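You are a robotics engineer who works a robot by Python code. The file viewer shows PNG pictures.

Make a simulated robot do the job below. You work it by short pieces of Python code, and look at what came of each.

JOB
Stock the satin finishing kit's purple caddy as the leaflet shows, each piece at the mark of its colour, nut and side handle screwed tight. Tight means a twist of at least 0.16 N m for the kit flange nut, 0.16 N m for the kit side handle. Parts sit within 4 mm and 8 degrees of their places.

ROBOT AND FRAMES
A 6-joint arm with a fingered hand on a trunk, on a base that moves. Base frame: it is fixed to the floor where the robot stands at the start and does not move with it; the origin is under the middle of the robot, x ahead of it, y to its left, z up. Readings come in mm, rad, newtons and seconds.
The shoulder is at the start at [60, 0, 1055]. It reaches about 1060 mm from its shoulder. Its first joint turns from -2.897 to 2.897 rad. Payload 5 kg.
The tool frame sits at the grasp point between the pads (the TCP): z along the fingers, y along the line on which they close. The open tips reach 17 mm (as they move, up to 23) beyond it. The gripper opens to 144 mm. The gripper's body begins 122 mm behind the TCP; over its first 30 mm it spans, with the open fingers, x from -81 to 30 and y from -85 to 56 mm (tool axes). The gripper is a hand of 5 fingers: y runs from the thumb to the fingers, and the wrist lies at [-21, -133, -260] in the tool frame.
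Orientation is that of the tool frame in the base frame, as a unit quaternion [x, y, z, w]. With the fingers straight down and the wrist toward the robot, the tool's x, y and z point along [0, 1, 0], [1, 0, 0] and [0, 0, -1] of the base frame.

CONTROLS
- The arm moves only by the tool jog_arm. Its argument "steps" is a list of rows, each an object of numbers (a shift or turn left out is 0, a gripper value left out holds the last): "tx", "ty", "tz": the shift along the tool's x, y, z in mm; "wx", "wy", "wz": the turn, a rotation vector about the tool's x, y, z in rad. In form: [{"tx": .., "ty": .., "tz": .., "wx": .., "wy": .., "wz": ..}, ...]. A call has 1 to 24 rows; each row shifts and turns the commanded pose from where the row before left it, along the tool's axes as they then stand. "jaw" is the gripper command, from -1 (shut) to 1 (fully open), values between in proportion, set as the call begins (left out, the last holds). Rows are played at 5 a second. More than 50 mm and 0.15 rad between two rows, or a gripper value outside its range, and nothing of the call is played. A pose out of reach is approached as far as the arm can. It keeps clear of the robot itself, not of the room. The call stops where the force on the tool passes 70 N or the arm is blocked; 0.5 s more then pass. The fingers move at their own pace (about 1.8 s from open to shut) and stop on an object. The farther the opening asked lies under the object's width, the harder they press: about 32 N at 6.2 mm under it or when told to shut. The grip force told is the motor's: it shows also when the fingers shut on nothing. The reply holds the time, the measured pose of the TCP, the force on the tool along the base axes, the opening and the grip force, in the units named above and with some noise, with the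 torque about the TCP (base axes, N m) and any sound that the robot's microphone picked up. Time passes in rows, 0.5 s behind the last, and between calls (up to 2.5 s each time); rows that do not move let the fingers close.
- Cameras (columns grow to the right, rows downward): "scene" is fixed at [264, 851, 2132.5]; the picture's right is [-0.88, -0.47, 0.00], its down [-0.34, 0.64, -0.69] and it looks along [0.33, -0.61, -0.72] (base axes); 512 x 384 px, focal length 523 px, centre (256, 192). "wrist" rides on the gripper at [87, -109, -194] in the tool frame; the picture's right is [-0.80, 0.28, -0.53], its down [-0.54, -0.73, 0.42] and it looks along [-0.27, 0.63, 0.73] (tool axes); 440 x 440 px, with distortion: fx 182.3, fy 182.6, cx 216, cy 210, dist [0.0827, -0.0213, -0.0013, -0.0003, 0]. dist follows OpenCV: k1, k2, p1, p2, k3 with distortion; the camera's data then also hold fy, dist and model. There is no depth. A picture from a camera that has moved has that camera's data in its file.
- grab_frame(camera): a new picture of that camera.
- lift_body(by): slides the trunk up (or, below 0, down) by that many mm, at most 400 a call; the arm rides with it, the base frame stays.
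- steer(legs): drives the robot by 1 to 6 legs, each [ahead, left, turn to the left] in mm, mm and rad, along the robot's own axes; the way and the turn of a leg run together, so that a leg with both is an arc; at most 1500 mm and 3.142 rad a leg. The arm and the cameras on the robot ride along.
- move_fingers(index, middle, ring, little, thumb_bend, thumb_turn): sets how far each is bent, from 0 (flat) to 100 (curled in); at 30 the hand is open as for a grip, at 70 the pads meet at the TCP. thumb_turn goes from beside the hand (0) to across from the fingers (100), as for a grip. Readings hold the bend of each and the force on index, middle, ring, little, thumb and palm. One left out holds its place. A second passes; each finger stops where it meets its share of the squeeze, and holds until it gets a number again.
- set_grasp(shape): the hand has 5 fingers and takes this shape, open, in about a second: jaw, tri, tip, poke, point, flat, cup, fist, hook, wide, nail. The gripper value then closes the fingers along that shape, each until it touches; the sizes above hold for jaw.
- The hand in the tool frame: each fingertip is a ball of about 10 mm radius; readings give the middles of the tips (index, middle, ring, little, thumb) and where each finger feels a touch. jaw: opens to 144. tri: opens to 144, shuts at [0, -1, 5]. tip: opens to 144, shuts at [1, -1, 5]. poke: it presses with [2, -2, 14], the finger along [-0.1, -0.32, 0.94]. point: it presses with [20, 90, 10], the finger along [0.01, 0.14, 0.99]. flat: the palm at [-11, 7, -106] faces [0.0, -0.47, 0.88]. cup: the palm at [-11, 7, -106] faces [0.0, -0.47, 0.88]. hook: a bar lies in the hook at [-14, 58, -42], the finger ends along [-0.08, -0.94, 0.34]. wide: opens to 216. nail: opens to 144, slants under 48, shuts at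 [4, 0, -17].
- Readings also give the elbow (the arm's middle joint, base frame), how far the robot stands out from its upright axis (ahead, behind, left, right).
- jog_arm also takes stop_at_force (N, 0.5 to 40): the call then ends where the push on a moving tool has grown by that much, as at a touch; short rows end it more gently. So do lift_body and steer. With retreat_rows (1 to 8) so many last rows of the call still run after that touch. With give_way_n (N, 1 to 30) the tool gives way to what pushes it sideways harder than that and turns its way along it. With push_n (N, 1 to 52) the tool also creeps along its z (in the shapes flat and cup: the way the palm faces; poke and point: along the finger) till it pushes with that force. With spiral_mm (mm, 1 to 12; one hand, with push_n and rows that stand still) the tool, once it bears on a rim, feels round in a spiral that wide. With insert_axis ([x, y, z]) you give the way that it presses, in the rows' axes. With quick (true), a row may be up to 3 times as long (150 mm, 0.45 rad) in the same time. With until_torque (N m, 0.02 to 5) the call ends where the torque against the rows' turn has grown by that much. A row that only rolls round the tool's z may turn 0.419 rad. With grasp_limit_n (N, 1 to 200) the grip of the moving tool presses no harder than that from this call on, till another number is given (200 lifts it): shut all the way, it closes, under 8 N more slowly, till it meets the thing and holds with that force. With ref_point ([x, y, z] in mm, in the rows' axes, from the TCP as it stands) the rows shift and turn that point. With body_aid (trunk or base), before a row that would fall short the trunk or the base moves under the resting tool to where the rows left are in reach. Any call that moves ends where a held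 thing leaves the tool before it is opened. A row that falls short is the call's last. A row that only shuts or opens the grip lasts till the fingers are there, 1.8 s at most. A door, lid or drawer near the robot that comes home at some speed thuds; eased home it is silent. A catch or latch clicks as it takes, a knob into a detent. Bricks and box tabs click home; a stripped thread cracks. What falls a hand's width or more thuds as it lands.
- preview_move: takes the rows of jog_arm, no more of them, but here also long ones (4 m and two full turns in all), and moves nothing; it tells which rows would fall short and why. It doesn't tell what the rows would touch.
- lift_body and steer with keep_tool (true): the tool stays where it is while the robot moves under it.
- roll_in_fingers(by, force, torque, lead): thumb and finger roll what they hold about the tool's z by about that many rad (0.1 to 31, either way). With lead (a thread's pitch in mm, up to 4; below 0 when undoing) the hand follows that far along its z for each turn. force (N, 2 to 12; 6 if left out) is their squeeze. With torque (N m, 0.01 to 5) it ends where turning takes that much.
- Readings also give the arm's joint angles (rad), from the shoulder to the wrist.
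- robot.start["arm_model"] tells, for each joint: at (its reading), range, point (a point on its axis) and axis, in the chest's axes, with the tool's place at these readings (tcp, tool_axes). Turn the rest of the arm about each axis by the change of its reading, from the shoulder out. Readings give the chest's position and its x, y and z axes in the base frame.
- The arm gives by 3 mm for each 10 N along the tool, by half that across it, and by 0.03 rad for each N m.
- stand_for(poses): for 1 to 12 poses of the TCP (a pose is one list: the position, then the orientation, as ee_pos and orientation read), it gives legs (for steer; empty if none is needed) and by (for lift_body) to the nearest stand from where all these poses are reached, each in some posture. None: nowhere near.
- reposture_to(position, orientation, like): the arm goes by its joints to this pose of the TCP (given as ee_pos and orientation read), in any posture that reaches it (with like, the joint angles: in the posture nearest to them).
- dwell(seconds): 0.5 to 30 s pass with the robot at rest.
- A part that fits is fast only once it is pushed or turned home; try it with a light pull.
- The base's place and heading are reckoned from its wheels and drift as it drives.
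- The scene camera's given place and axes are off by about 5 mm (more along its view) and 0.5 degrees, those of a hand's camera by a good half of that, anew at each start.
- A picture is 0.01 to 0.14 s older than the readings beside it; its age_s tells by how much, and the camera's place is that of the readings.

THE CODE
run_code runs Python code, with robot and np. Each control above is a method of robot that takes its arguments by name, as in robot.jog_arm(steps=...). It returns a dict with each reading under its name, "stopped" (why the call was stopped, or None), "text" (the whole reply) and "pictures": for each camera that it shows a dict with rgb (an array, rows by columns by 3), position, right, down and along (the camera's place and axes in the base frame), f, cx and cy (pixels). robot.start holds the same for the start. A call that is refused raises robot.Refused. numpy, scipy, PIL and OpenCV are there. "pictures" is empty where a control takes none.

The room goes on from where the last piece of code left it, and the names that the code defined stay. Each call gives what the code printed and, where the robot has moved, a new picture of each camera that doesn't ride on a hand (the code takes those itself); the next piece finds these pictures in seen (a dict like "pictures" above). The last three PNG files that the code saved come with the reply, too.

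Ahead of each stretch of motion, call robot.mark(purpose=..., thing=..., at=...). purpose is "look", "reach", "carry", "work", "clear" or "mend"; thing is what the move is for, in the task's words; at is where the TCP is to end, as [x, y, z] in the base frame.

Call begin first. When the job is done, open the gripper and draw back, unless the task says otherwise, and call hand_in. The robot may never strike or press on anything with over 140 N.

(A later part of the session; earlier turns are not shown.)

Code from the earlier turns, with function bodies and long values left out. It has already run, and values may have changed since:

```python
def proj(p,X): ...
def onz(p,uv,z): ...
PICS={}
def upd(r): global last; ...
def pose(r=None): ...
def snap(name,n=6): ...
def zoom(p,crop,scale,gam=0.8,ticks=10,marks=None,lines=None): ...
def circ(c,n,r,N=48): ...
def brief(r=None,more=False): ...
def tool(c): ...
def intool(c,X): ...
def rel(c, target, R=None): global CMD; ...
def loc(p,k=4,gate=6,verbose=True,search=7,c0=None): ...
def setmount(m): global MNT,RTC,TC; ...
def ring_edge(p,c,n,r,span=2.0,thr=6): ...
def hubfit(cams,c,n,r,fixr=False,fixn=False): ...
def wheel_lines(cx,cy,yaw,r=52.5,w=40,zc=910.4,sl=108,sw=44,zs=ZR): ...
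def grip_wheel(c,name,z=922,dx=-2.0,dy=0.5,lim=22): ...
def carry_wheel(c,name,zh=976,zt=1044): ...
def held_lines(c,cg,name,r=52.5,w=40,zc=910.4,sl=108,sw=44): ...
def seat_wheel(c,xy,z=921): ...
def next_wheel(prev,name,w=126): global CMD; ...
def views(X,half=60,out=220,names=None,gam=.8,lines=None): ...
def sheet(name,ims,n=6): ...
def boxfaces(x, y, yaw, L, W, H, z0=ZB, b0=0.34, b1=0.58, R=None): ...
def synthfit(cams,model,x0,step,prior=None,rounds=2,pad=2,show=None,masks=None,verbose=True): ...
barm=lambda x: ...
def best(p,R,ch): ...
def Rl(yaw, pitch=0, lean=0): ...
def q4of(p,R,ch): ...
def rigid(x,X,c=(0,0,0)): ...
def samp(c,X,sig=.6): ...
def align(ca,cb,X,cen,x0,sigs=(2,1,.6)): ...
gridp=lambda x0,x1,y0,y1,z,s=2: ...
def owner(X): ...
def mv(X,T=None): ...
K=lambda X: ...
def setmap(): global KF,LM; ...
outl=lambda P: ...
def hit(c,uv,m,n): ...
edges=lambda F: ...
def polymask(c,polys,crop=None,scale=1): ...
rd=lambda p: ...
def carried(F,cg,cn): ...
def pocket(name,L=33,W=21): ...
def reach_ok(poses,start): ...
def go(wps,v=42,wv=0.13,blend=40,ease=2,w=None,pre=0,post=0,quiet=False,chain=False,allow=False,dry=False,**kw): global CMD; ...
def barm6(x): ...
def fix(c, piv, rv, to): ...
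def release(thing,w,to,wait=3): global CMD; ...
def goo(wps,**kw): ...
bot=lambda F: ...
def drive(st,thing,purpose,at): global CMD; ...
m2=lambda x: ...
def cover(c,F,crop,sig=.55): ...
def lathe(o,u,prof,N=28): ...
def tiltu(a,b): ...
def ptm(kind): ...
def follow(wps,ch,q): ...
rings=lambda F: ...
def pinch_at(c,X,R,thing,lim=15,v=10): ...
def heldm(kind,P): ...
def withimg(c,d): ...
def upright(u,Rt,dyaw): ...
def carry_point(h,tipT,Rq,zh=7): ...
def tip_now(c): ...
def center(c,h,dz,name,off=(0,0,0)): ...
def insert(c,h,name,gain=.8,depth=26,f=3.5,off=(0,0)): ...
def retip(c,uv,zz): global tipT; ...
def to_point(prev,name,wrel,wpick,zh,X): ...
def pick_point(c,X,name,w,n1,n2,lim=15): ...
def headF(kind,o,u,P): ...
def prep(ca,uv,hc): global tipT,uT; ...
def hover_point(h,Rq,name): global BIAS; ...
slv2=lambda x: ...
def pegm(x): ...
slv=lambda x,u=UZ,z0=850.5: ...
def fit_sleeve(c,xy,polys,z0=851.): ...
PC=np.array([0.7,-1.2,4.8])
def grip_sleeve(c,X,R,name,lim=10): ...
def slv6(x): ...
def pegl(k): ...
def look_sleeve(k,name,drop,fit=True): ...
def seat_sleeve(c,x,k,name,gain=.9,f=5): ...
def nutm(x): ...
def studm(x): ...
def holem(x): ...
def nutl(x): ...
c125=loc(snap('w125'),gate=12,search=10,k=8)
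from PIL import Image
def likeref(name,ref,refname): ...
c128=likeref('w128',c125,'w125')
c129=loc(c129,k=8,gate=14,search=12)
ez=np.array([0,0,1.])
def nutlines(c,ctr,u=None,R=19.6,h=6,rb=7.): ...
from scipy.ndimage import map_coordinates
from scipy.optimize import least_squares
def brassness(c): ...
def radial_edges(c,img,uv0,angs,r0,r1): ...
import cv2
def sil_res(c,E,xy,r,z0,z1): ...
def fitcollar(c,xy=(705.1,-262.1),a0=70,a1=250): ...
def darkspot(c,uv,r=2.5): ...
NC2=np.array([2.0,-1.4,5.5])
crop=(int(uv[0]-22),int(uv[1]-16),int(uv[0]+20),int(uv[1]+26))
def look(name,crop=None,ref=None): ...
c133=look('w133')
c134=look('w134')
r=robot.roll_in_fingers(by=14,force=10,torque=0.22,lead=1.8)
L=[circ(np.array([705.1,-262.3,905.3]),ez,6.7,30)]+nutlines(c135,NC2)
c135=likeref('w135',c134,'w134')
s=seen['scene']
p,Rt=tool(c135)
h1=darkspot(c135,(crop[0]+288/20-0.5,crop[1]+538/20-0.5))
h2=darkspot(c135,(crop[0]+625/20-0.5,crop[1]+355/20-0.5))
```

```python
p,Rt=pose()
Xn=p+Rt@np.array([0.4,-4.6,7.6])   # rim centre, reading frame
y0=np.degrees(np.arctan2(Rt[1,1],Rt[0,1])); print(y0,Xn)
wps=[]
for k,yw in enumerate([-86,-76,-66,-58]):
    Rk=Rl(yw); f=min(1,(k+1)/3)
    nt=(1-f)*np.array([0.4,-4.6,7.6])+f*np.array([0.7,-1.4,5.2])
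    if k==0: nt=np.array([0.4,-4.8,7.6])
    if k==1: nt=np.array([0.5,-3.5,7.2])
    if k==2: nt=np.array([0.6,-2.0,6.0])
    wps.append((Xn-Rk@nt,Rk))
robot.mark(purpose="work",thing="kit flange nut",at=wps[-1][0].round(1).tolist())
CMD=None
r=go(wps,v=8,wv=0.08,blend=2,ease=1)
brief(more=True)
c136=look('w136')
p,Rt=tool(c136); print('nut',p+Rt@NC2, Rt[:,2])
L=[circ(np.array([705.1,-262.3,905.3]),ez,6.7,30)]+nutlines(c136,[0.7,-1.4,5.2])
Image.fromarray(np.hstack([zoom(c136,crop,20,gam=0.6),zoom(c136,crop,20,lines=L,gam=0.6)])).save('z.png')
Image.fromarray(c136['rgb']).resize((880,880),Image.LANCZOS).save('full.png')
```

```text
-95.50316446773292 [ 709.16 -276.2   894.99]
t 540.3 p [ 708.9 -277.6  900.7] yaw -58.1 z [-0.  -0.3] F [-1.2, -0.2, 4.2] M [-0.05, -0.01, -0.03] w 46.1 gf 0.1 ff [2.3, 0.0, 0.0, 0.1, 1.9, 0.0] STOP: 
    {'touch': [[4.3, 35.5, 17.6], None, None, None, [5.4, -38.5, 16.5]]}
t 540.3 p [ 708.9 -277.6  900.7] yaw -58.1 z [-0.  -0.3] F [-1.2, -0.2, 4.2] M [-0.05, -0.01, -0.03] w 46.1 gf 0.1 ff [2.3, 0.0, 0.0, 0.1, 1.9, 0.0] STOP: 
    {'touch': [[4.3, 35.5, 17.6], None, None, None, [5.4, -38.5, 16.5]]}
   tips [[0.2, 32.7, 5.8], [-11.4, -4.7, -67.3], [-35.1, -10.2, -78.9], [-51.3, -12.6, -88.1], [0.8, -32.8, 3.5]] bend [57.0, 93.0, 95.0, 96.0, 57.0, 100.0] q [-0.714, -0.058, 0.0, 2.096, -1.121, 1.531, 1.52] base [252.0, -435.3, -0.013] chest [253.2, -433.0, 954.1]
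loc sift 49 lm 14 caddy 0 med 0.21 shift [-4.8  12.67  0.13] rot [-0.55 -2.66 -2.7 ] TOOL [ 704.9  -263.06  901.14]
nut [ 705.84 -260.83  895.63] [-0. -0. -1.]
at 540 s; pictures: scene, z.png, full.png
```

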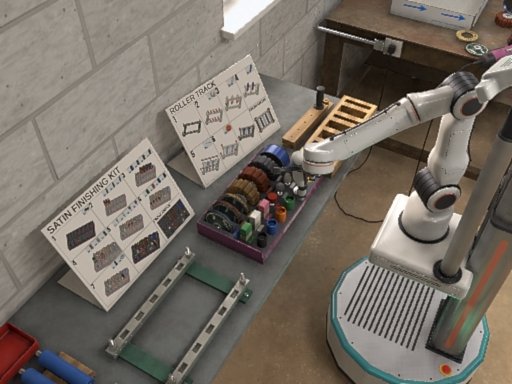

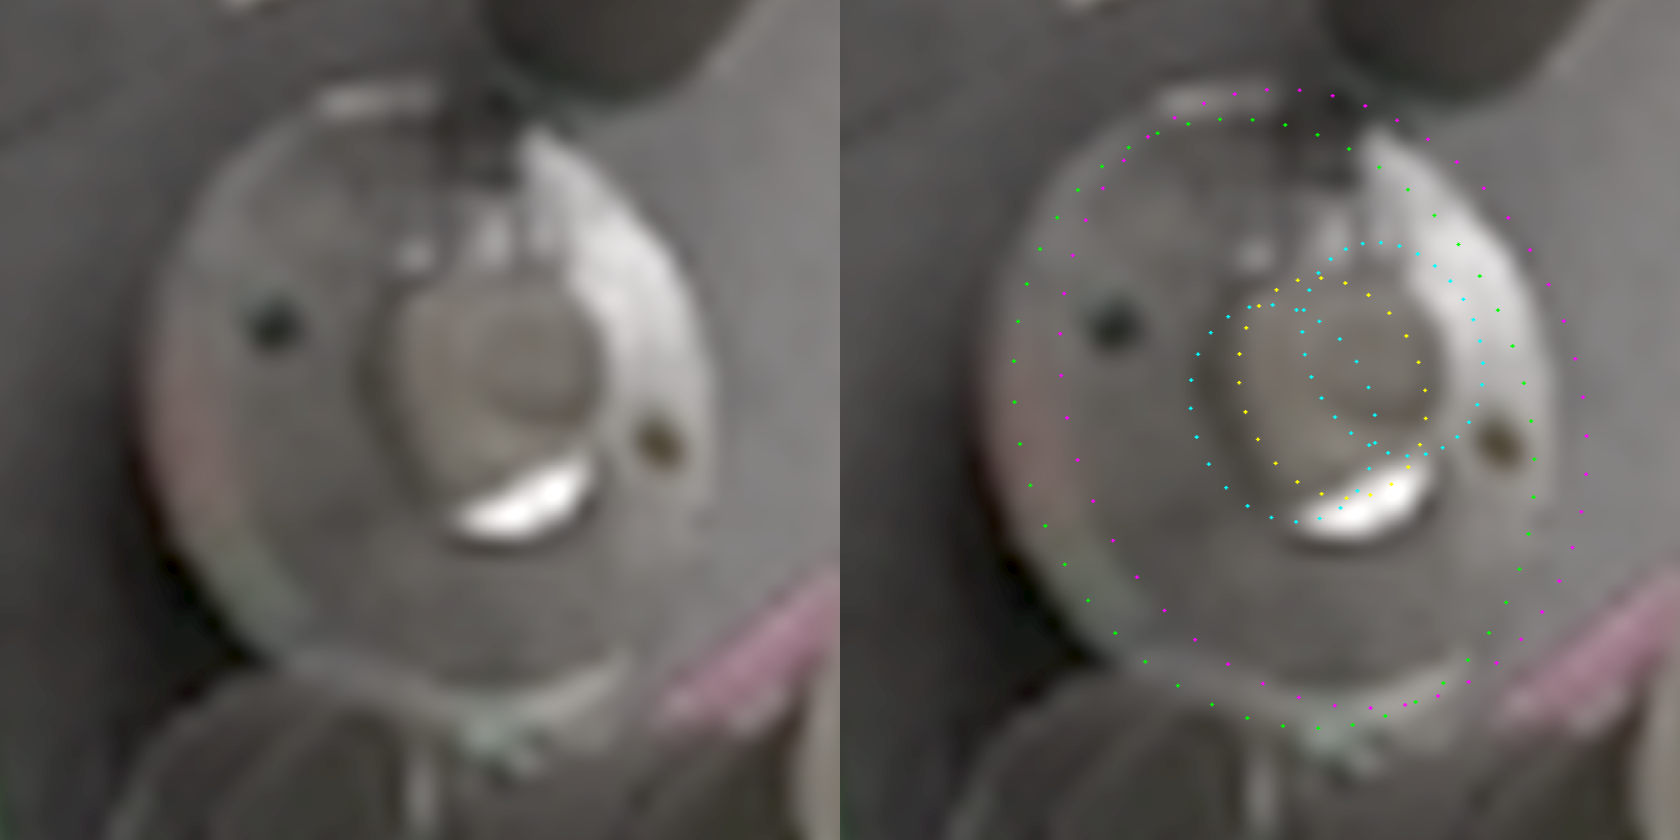

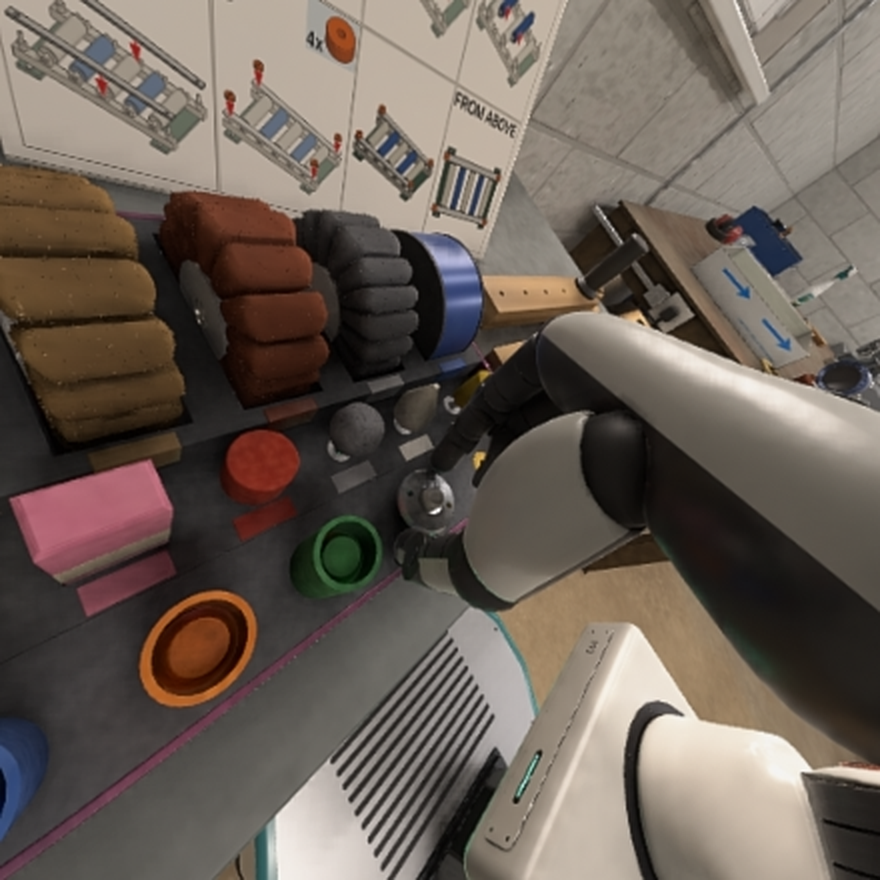

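```python
r=robot.jog_arm(steps=[{'tx':0.9,'tz':-1.9},{},{},{}],jaw=-1,grasp_limit_n=14); upd(r); CMD=None
brief(more=True)
r=robot.dwell(seconds=0.5); upd(r); brief(more=True)
```

```text
t 541.6 p [ 710.1 -277.6  902.1] yaw -58.1 z [-0.2 -0.3] F [-0.4, -0.5, 0.1] M [0.0, 0.03, -0.02] w 35.6 gf 13.5 ff [11.7, 0.0, 0.0, 0.1, 11.4, 0.0] STOP: 
    {'mean force': [-0.29, -0.43, 0.74], 'touch': [[-1.0, 18.8, 4.9], None, None, None, [0.1, -21.4, 4.0]]}
   tips [[-0.3, 25.9, 4.2], [-12.0, -6.1, -73.2], [-34.0, -9.8, -84.0], [-50.9, -11.1, -93.9], [-0.4, -28.6, 5.0]] bend [61.0, 96.0, 97.0, 99.0, 60.0, 100.0] q [-0.712, -0.056, 0.0, 2.091, -1.119, 1.532, 1.517] base [252.0, -435.3, -0.013] chest [253.5, -432.7, 954.0]
t 542.1 p [ 710.1 -277.6  902.2] yaw -58.1 z [-0.2 -0.3] F [-0.8, -0.7, 0.4] M [0.0, -0.03, 0.02] w 35.3 gf 14.1 ff [11.8, 0.0, 0.0, 0.1, 11.5, 0.0] STOP: 
    {'mean force': [0.34, -0.29, 0.25], 'touch': [[0.1, 19.1, 5.1], None, None, None, [0.3, -20.3, 4.6]]}
   tips [[-0.3, 25.9, 4.2], [-12.2, -5.8, -78.2], [-34.7, -9.8, -89.6], [-50.7, -8.6, -97.9], [-0.4, -28.6, 5.0]] bend [61.0, 99.0, 100.0, 100.0, 60.0, 100.0] q [-0.712, -0.056, 0.0, 2.091, -1.119, 1.532, 1.517] base [252.0, -435.3, -0.013] chest [253.5, -432.7, 954.1]
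at 542 s; pictures: scene
```

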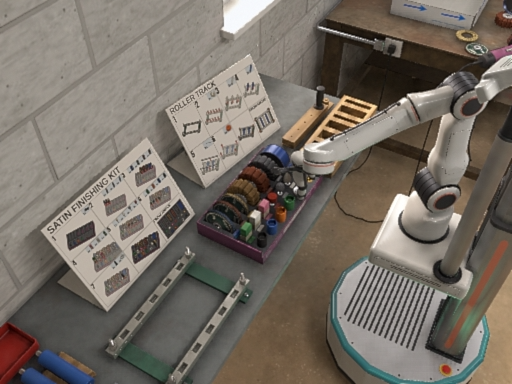

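```python
c137=snap('w137')
r=robot.jog_arm(steps=[{'wz':0.014}]*22,until_torque=0.24,ref_point=[0.3,-0.8,5.0]); upd(r); CMD=None
print(r['text'])
c138=snap('w138')
Image.fromarray(np.hstack([zoom(c137,crop,20,gam=0.6),zoom(c138,crop,20,gam=0.6)])).save('z.png')
```

```text
t: 545.8
ee_pos: [710.4, -277.8, 902.3]
orientation: [0.976, 0.216, 0.002, -0.001]
force: [-0.5, 1.3, 1.2]
moment: [0.03, 0.0, 0.25]
grip_width: 35.0
finger_force: 13.7
shape: tip
bend: [61.0, 100.0, 100.0, 100.0, 60.0, 100.0]
finger forces: [12.0, 0.1, 0.0, 0.0, 13.5, 0.0]
fingertips: [[1.1, 24.5, 5.6], [-11.7, -3.4, -84.6], [-34.6, -6.3, -93.3], [-52.1, -7.9, -100.1], [-2.1, -28.4, 3.9]]
touch: [[0.1, 18.1, 5.1], -, -, -, [-1.1, -20.8, 4.0]]
joint angles: [-0.709, -0.017, 0.0, 2.049, -1.121, 1.611, 1.573]
elbow: [337.7, -414.0, 1309.9]
joints allow a turn about the tool's z of: [2.269, -1.222]
trunk travel left (down, up): [-365.0, 225.0]
robot x, y, heading: [252.0, -435.3, -0.013]
stands out: [509.0, 319.0, 340.0, 319.0]
chest position: [253.5, -432.6, 954.1]
chest axes: [[0.9999, -0.013, -0.0004], [0.013, 0.9999, -0.0011], [0.0004, 0.0011, 1.0]]
stopped in row 11: the torque grew by the amount asked; the commanded pose is now the measured one
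at 546 s; pictures: scene, z.png
```

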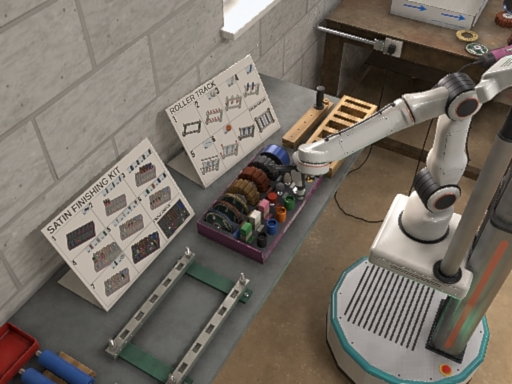

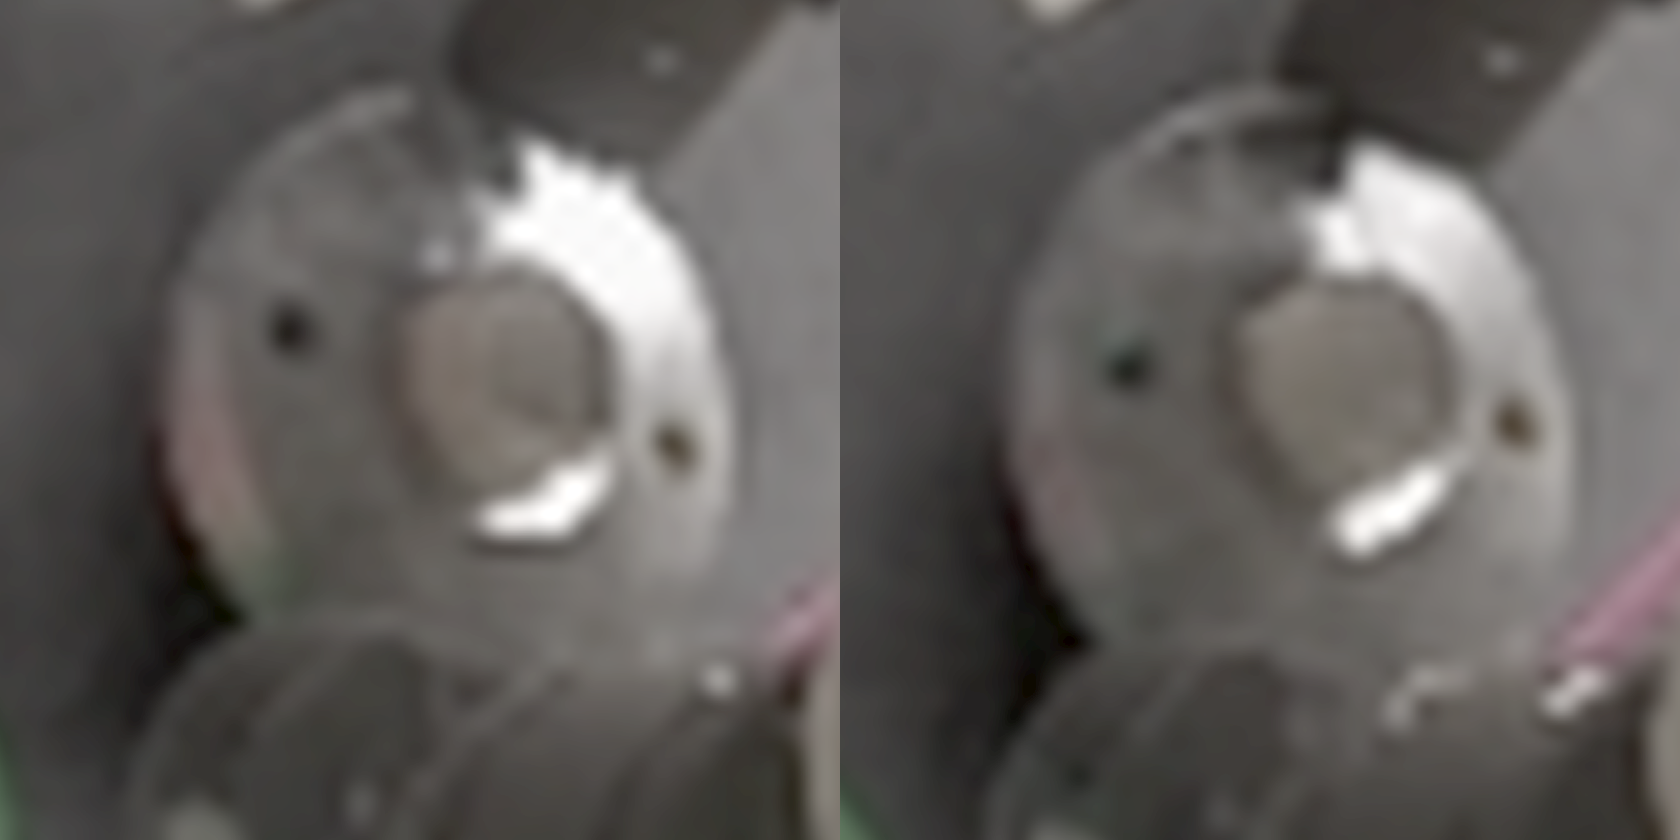

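```python
HX=np.array([835.8,-722.5])
def handl(xy,zt=969,zb=881.5,r=14,rf=20):
    return [circ(np.array([xy[0],xy[1],zt]),ez,r,30),circ(np.array([xy[0],xy[1],zb]),ez,rf,30),circ(np.array([xy[0],xy[1],zb+8]),ez,r-1,30)]
outs=[]
for cc,hw in [(c125,42),(c128,42),(c129,22),(c136,22),(c135,30)]:
    uv=proj(cc,np.array([835.8,-722.5,925.]))
    cr=(int(uv[0]-hw),int(uv[1]-hw),int(uv[0]+hw),int(uv[1]+hw))
    a=zoom(cc,cr,12,gam=0.6,lines=handl(HX))
    outs.append(np.array(Image.fromarray(a).resize((600,600),Image.LANCZOS)))
outs.append(np.zeros_like(outs[0]))
Image.fromarray(np.vstack([np.hstack(outs[:3]),np.hstack(outs[3:])])).save('z.png')
```

```text
at 546 s; pictures: z.png
```

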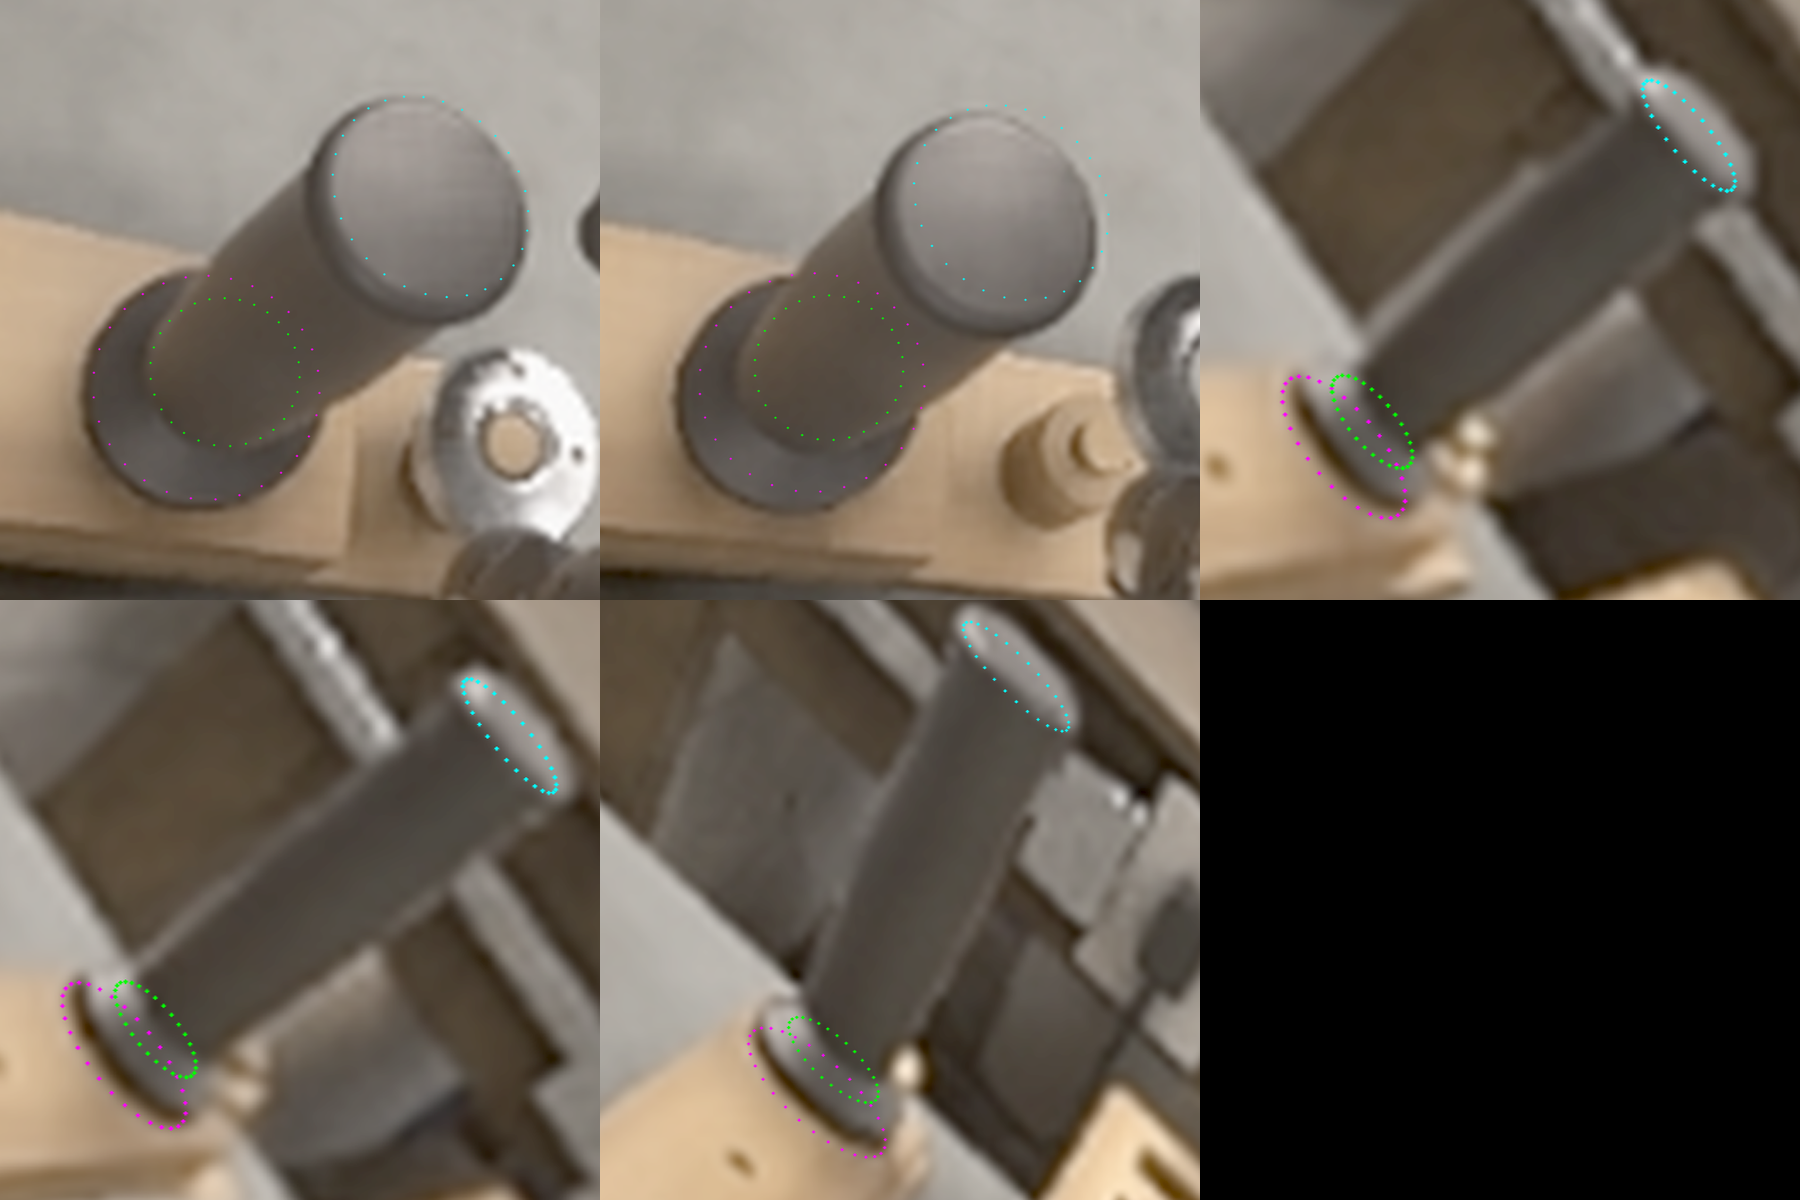

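```python
P=release("kit flange nut",48,[835,-738,1003])
brief(more=True)
RH=Rl(-55)
H=np.array([835.3,-722.,998.])+np.array([1,-16,1.])-RH@PC
wps=[(P[0]+np.array([0,0,30.]),P[1]),(P[0]+np.array([0,-15,85.]),P[1]),(np.array([760.,-500.,1015.]),Rl(-60)),(H+np.array([-12,35,10.]),RH),(H,RH)]
go(wps,v=42,chain=True,dry=True)
```

```text
t 547.7 p [ 711.1 -276.1  903.3] yaw -65.4 z [ 0.2 -0.1] F [0.4, -0.2, 0.7] M [0.0, 0.0, -0.02] w 49.1 gf 0.0 ff [0.1, 0.0, 0.0, 0.0, 0.0, 0.0] STOP: 
    {'mean force': [-0.02, -0.27, -0.15]}
   tips [[1.1, 33.5, 4.6], [-12.4, -6.1, -66.8], [-34.4, -10.3, -78.7], [-51.5, -11.1, -88.2], [0.1, -34.3, 4.2]] bend [56.0, 93.0, 95.0, 96.0, 57.0, 100.0] q [-0.71, -0.012, 0.0, 2.044, -1.121, 1.618, 1.576] base [252.0, -435.3, -0.013] chest [253.5, -432.7, 954.1]
16 rows every row is in reach
fingertips at the last pose, as now bent (base frame): [[853.0, -767.0, 999.0], [820.0, -741.0, 1071.0], [799.0, -751.0, 1083.0], [785.0, -759.0, 1092.0], [814.0, -711.0, 1000.0]]
at 548 s; pictures: scene
```

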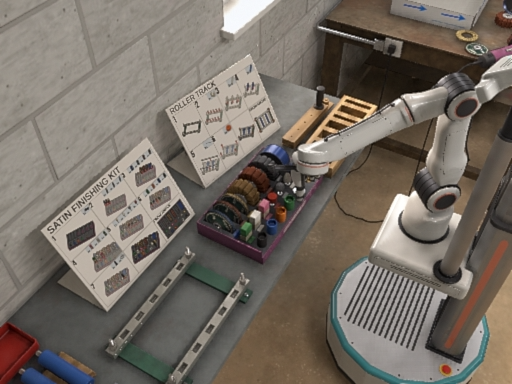

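```python
robot.mark(purpose="reach",thing="kit side handle",at=H.round(1).tolist())
r=go(wps,v=42,chain=True,blend=30,ease=3,allow=True)
print(r['stopped'])
brief(more=True)
c139=snap('w139')
BIAS=np.array([1.,-16.,1.])
c139=loc(c139,k=8,gate=14,search=12)
Image.fromarray(c139['rgb']).resize((880,880),Image.LANCZOS).save('full.png')
uv=proj(c139,np.array([835.8,-722.5,935.]))
cr=(int(uv[0]-45),int(uv[1]-45),int(uv[0]+45),int(uv[1]+45))
Image.fromarray(zoom(c139,cr,10,gam=0.6,lines=handl(HX))).save('z.png')
```

```text
t 552.2 p [ 833.9 -739.3 1004.4] yaw -55.6 z [0. 0.] F [-0.2, 0.0, -0.2] M [-0.03, 0.01, -0.06] w 49.1 gf 0.1 ff [0.0, 0.0, 0.0, 0.0, 0.0, 0.1] STOP: 
None
t 552.2 p [ 833.9 -739.3 1004.4] yaw -55.6 z [0. 0.] F [-0.2, 0.0, -0.2] M [-0.03, 0.01, -0.06] w 49.1 gf 0.1 ff [0.0, 0.0, 0.0, 0.0, 0.0, 0.1] STOP: 
   tips [[1.1, 33.5, 4.6], [-12.5, -5.6, -66.2], [-34.4, -10.3, -78.7], [-51.5, -11.1, -88.2], [-0.3, -36.1, 3.6]] bend [56.0, 93.0, 95.0, 96.0, 57.0, 100.0] q [0.436, 0.072, 0.0, 1.693, -0.677, 0.981, 0.452] base [252.0, -435.3, -0.013] chest [253.4, -434.3, 954.7]
loc sift 66 lm 0 caddy 0 med 0.36 shift [-3.05 12.64 -0.64] rot [ 8.77 -5.38 -4.35] TOOL [ 832.1  -724.15 1003.45]
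at 552 s; pictures: scene, full.png, z.png
```

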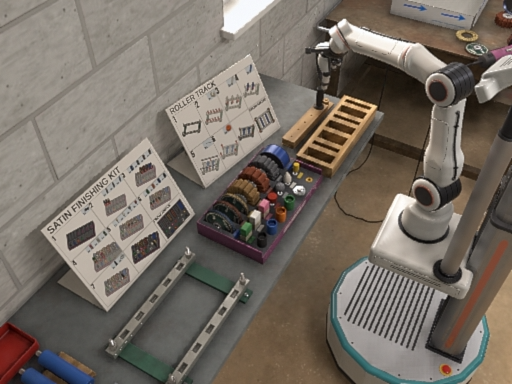

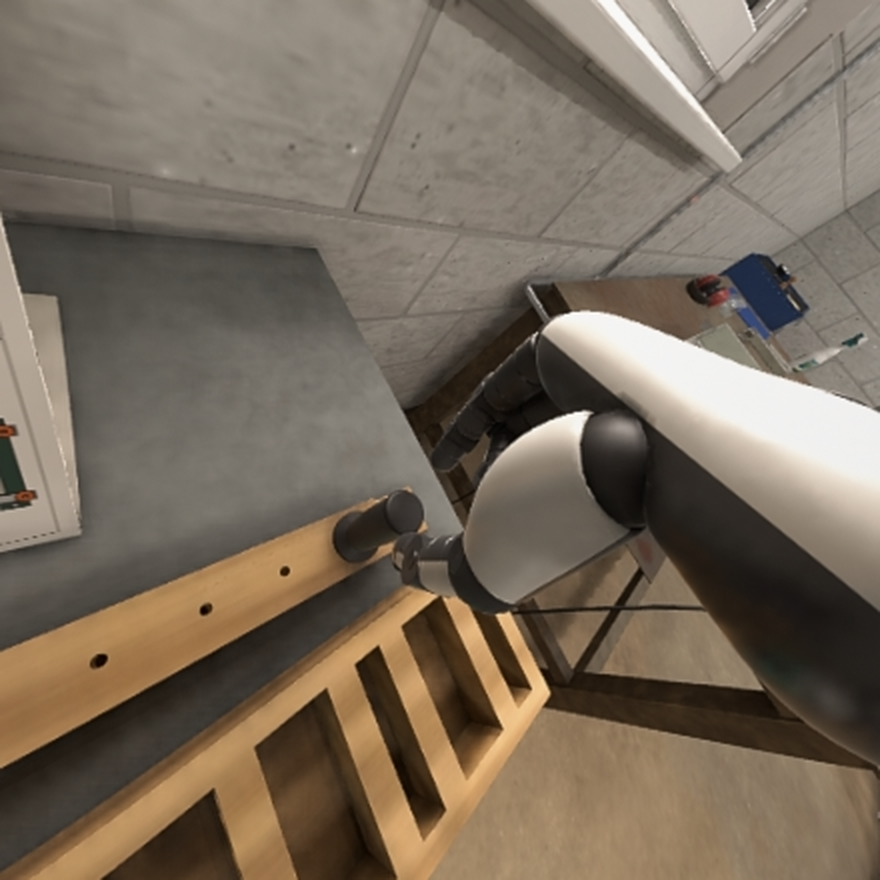

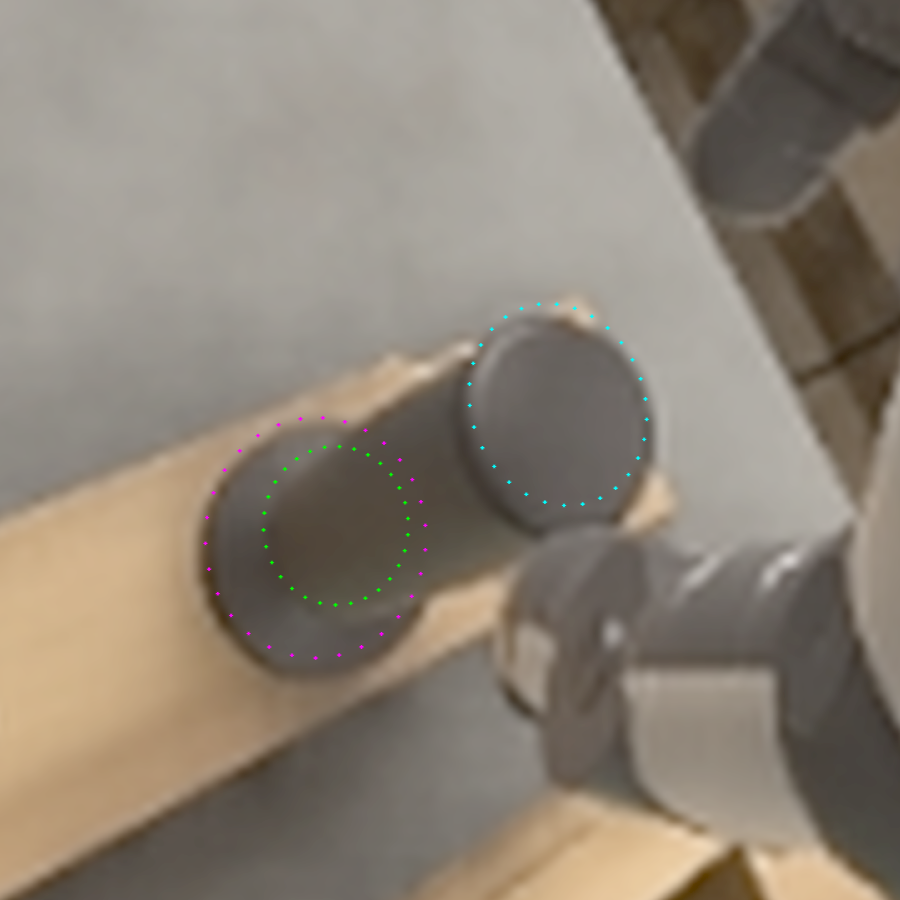

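```python
def projv(c,X):
    X=np.asarray(X,float)-np.array(c['position'])
    x=X@np.array(c['right']); y=X@np.array(c['down']); z=X@np.array(c['along'])
    a=x/z; b=y/z
    if 'dist' in c and c['dist'] is not None:
        k1,k2,p1,p2,k3=c['dist']; r2=a*a+b*b; g=1+k1*r2+k2*r2*r2+k3*r2**3
        a,b=a*g+2*p1*a*b+p2*(r2+2*a*a), b*g+p1*(r2+2*b*b)+2*p2*a*b
    return np.c_[c['f']*a+c['cx'], c.get('fy',c['f'])*b+c['cy']]
print(projv(c139,np.array([[835.8,-722.5,935.]])),proj(c139,np.array([835.8,-722.5,935.])))
def hprof(s):
    # s: L, Rf, Rn, Rb, Rc ; heights from the flange's underside
    L,Rf,Rn,Rb,Rc=s
    return [(Rf,0),(Rf,3),(Rn+0.3,7),(Rn,10),((Rn+Rb)/2+0.2,0.3*L),(Rb,0.52*L),((Rn+Rb)/2+0.2,0.72*L),(Rn,L-9),(Rc,L-6),(Rc,L-2),(Rc-2.5,L)]
def hsil(c,o,u,s,SS=8,crop=None):
    prof=hprof(s)
    rg=[projv(c,circ(o+u*h,u,r,48)) for r,h in prof]
    m=np.zeros(((crop[3]-crop[1])*SS,(crop[2]-crop[0])*SS),np.uint8)
    for a,b in zip(rg[:-1],rg[1:]):
        P=((np.vstack([a,b])-np.array(crop[:2])+0.5)*SS-0.5)
        cv2.fillConvexPoly(m,cv2.convexHull(np.round(P*16).astype(np.int32)),255,shift=4)
    return m
def hshow(c,o,u,s,scale=10,pad=8,gam=0.6):
    U=np.vstack([projv(c,circ(o+u*h,u,r,16)) for r,h in hprof(s)])
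    cr=(int(U[:,0].min())-pad,int(U[:,1].min())-pad,int(U[:,0].max())+pad,int(U[:,1].max())+pad)
    im=np.array(Image.fromarray(c['rgb'][cr[1]:cr[3],cr[0]:cr[2]]).resize(((cr[2]-cr[0])*scale,(cr[3]-cr[1])*scale),Image.BICUBIC))
    im=(255*(im/255.)**gam).astype(np.uint8)
    m=hsil(c,o,u,s,SS=scale,crop=cr)
    cs=cv2.findContours(m,cv2.RETR_EXTERNAL,cv2.CHAIN_APPROX_NONE)[0][0][::9,0]
    for x,y in cs: cv2.circle(im,(int(x),int(y)),1,(0,255,255),-1)
    for x,y in (projv(c,circ(o+u*(s[0]-2),u,s[4],40))-np.array(cr[:2])+0.5)*scale: cv2.circle(im,(int(x),int(y)),1,(255,0,255),-1)
    return im
def tile(ims,H=620):
    return np.hstack([np.array(Image.fromarray(i).resize((int(i.shape[1]*H/i.shape[0]),H),Image.LANCZOS)) for i in ims])
HS=[88,20.5,13,15,15.3]
o=np.array([834.3,-721.8,882.])
Image.fromarray(tile([hshow(cc,o,ez,HS) for cc in [c125,c139]],800)).save('z.png')
Image.fromarray(tile([hshow(cc,o,ez,HS,scale=16,pad=5) for cc in [c129,c136,c135]],640)).save('z2.png')
```

```text
[[191.36 258.96]] [191.36 258.96]
at 552 s; pictures: z.png, z2.png
```

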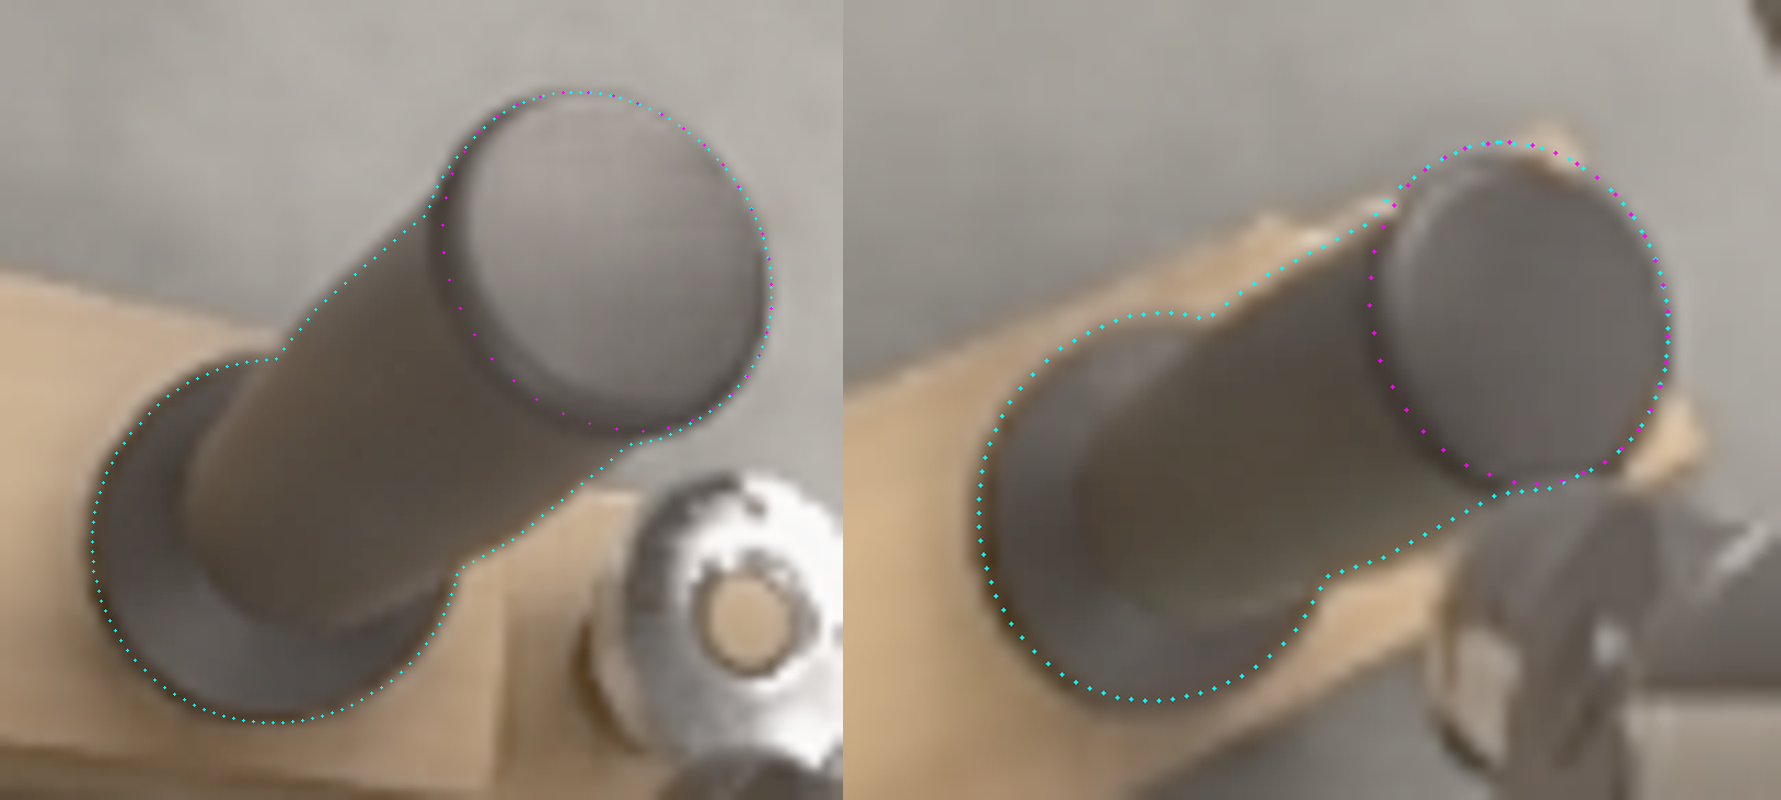

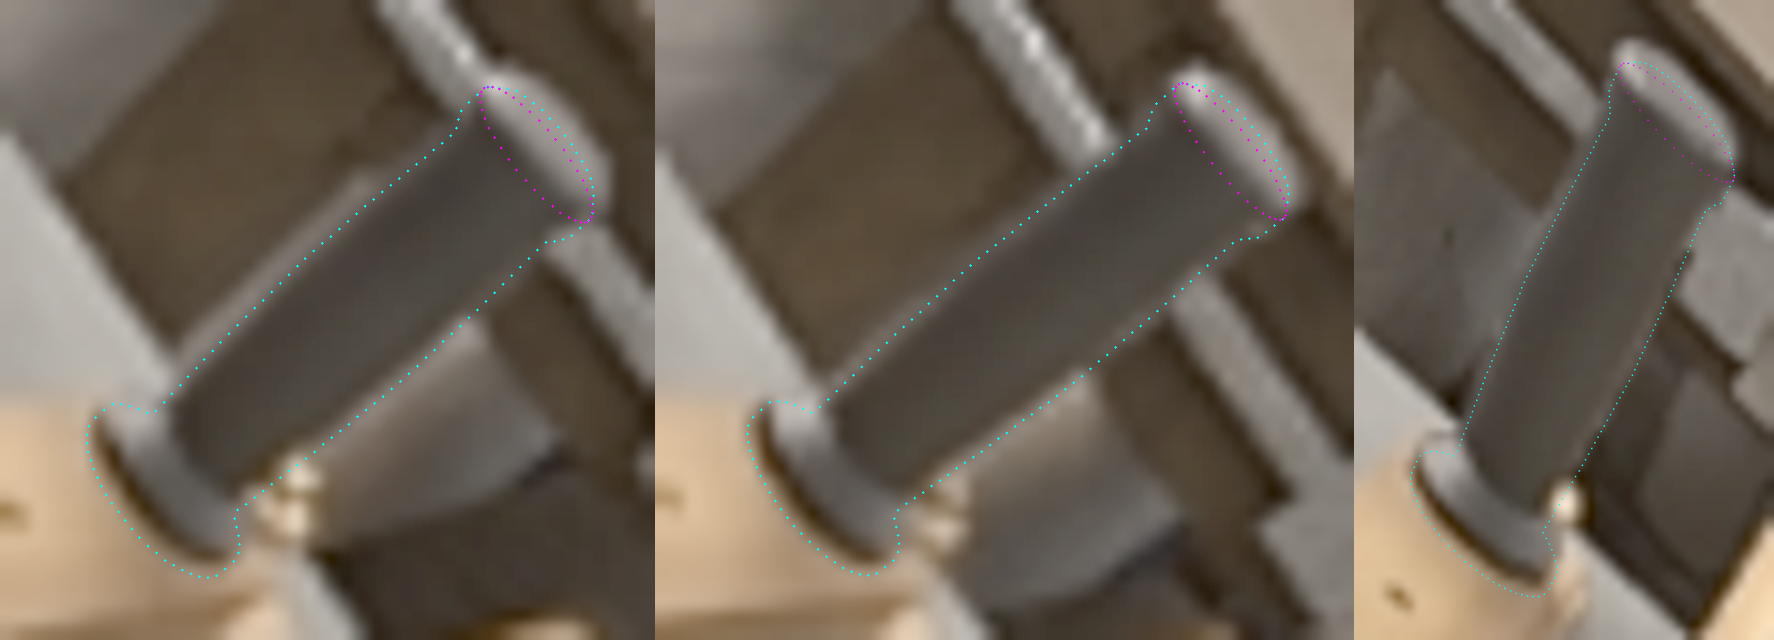

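```python
def hedges(c,o,u,s,rng=2.0,excl=None):
    U=np.vstack([projv(c,circ(o+u*h,u,r,16)) for r,h in hprof(s)])
    cr=(int(U[:,0].min())-5,int(U[:,1].min())-5,int(U[:,0].max())+5,int(U[:,1].max())+5)
    m=hsil(c,o,u,s,SS=10,crop=cr)
    cs=cv2.findContours(m,cv2.RETR_EXTERNAL,cv2.CHAIN_APPROX_NONE)[0][0][:,0].astype(float)
    P=(cs+0.5)/10-0.5+np.array(cr[:2]); n=len(P); out=[]
    g=c['rgb'].astype(float).mean(2)
    for i in range(0,n,10):
        t=P[(i+8)%n]-P[i-8]; t/=np.linalg.norm(t); nn=np.array([-t[1],t[0]])
        if cv2.pointPolygonTest(cs.astype(np.float32),tuple(((P[i]+nn*0.5-np.array(cr[:2])+0.5)*10-0.5).astype(float)),False)>0: nn=-nn
        rr=np.arange(-rng,rng+0.01,0.1); Q=P[i]+rr[:,None]*nn
        v=map_coordinates(g,[Q[:,1],Q[:,0]],order=3); d=np.gradient(v)*10
        k=np.argmax(d)
        if 1<k<len(rr)-2 and d[k]>12 and (excl is None or not excl(Q[k])): out.append(Q[k])
    return np.array(out)
def hres(c,E,o,u,s):
    rg=[projv(c,circ(o+u*h,u,r,72)) for r,h in hprof(s)]
    D=[]
    for a,b in zip(rg[:-1],rg[1:]):
        hull=cv2.convexHull(np.vstack([a,b]).astype(np.float32))
        D.append([cv2.pointPolygonTest(hull,(float(e[0]),float(e[1])),True) for e in E])
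    return np.max(D,0)
def numfit(f,x0,h=0.1):
    x0=np.array(x0,float)
    return least_squares(f,x0,loss='soft_l1',f_scale=0.25,jac=lambda x: np.array([(f(x+d*h)-f(x-d*h))/(2*h) for d in np.eye(len(x0))]).T)
def tu(a,b):
    u=np.array([np.radians(a),np.radians(b),1.]); return u/np.linalg.norm(u)
o=np.array([834.3,-721.8,882.5])
E1=hedges(c125,o,ez,HS); E2=hedges(c139,o+np.array([-1,0.4,0]),ez,HS)
def f(x):
    s=x[4:9]
    return np.r_[hres(c125,E1,np.array([x[0],x[1],882.5]),tu(x[9],x[10]),s),hres(c139,E2,np.array([x[2],x[3],882.5]),tu(x[9],x[10]),s),(x[4]-88.5)*0.3]
s=numfit(f,[834.3,-721.8,833.3,-721.4]+HS+[0,0]); print(len(E1),len(E2),s.x.round(2),np.median(abs(s.fun)))
HS=list(s.x[4:9]); oH=np.array([s.x[2],s.x[3],882.5]); uH=tu(*s.x[9:11])
Image.fromarray(tile([hshow(c125,np.array([s.x[0],s.x[1],882.5]),uH,HS),hshow(c139,oH,uH,HS)],800)).save('z.png')
```

```text
158 112 [ 834.38 -721.29  833.58 -720.91   88.49   21.09   13.9    15.26   15.39   -0.22    0.02] 0.11475134688527092
at 552 s; pictures: z.png
```

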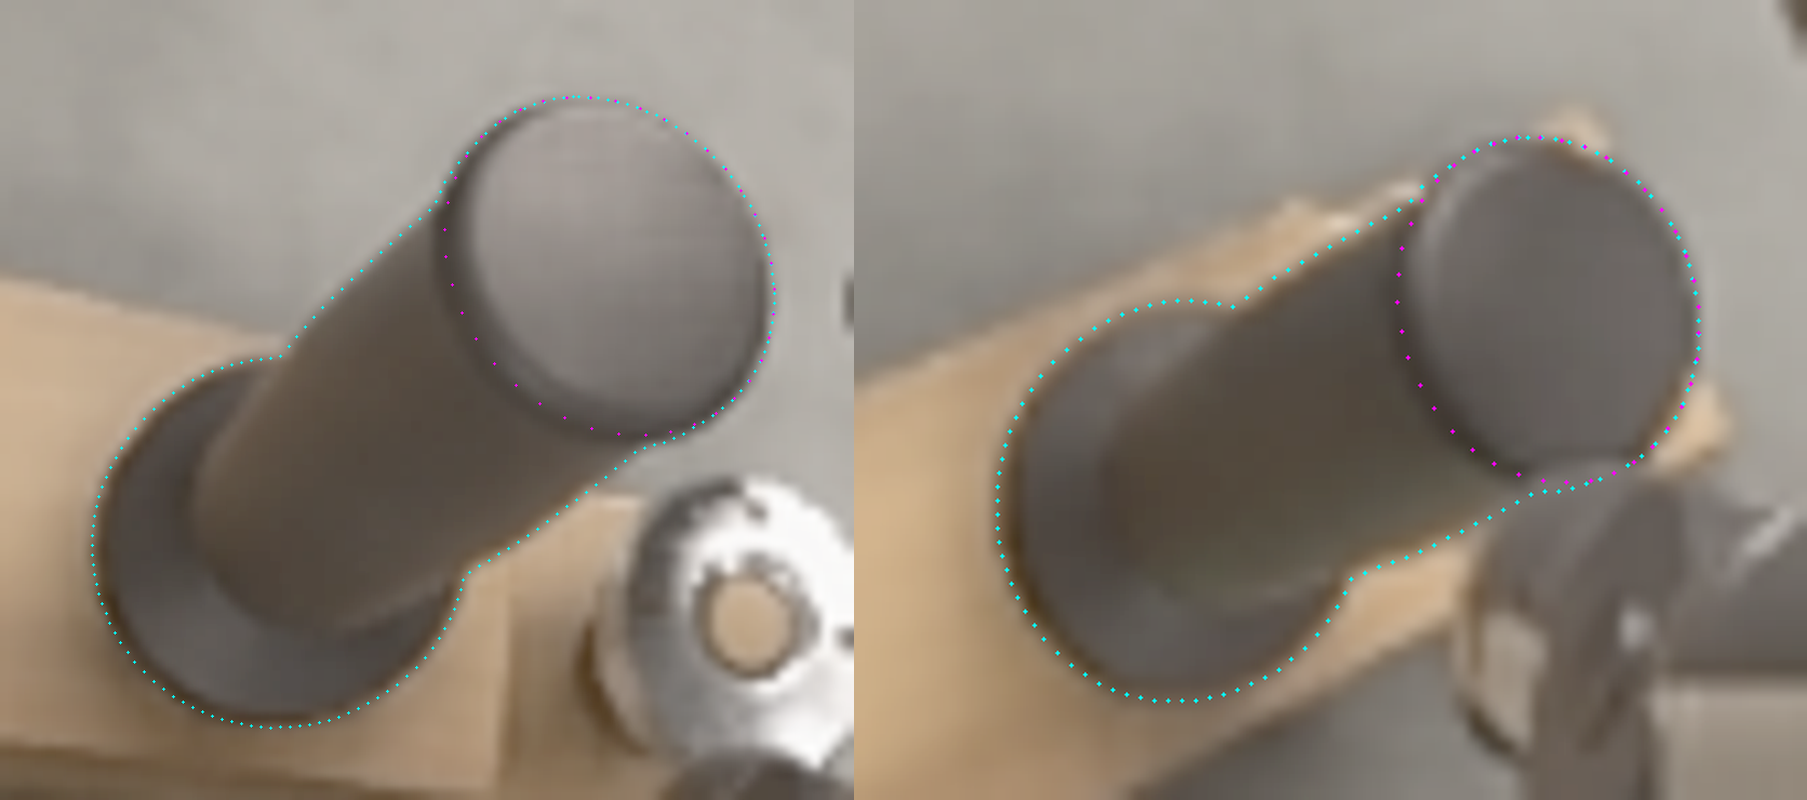

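```python
PH=np.array([0.4,-1.2,4.8])
T=rel(c139,np.array([833.3,-720.9,953.])-RH@PH,RH)
print(T[0],CMD[0])
robot.mark(purpose="reach",thing="kit side handle",at=T[0].round(1).tolist())
r=go([(T[0]+np.array([0,0,30.]),T[1]),T],v=12,chain=True,blend=8,stop_at_force=4)
c140=snap('w140'); c140=likeref('w140',c139,'w139')
E=hedges(c140,oH,uH,HS)
s=numfit(lambda x: hres(c140,E,np.array([x[0],x[1],882.5]),uH,HS),oH[:2]); print(len(E),s.x,np.median(abs(s.fun)))
o140=np.array([s.x[0],s.x[1],882.5])
print(intool(c140,o140+uH*70.5), tool(c140)[0])
Image.fromarray(tile([hshow(c140,o140,uH,HS,pad=18)],800)).save('z.png')
```

```text
[ 837.97 -737.35  958.15] [ 836.41 -739.38 1003.8 ]
t 554.6 p [ 834.6 -737.3  957. ] yaw -55.6 z [-0.1  0.1] F [0.5, 0.0, 0.2] M [0.01, 0.03, -0.02] w 49.1 gf 0.2 ff [0.0, 0.1, 0.1, 0.0, 0.0, 0.0] STOP: 
104 [ 833.89 -723.69] 0.2002217063926734
[-0.67 -0.11  5.72] [ 834.22 -723.35  958.72]
at 555 s; pictures: scene, z.png
```

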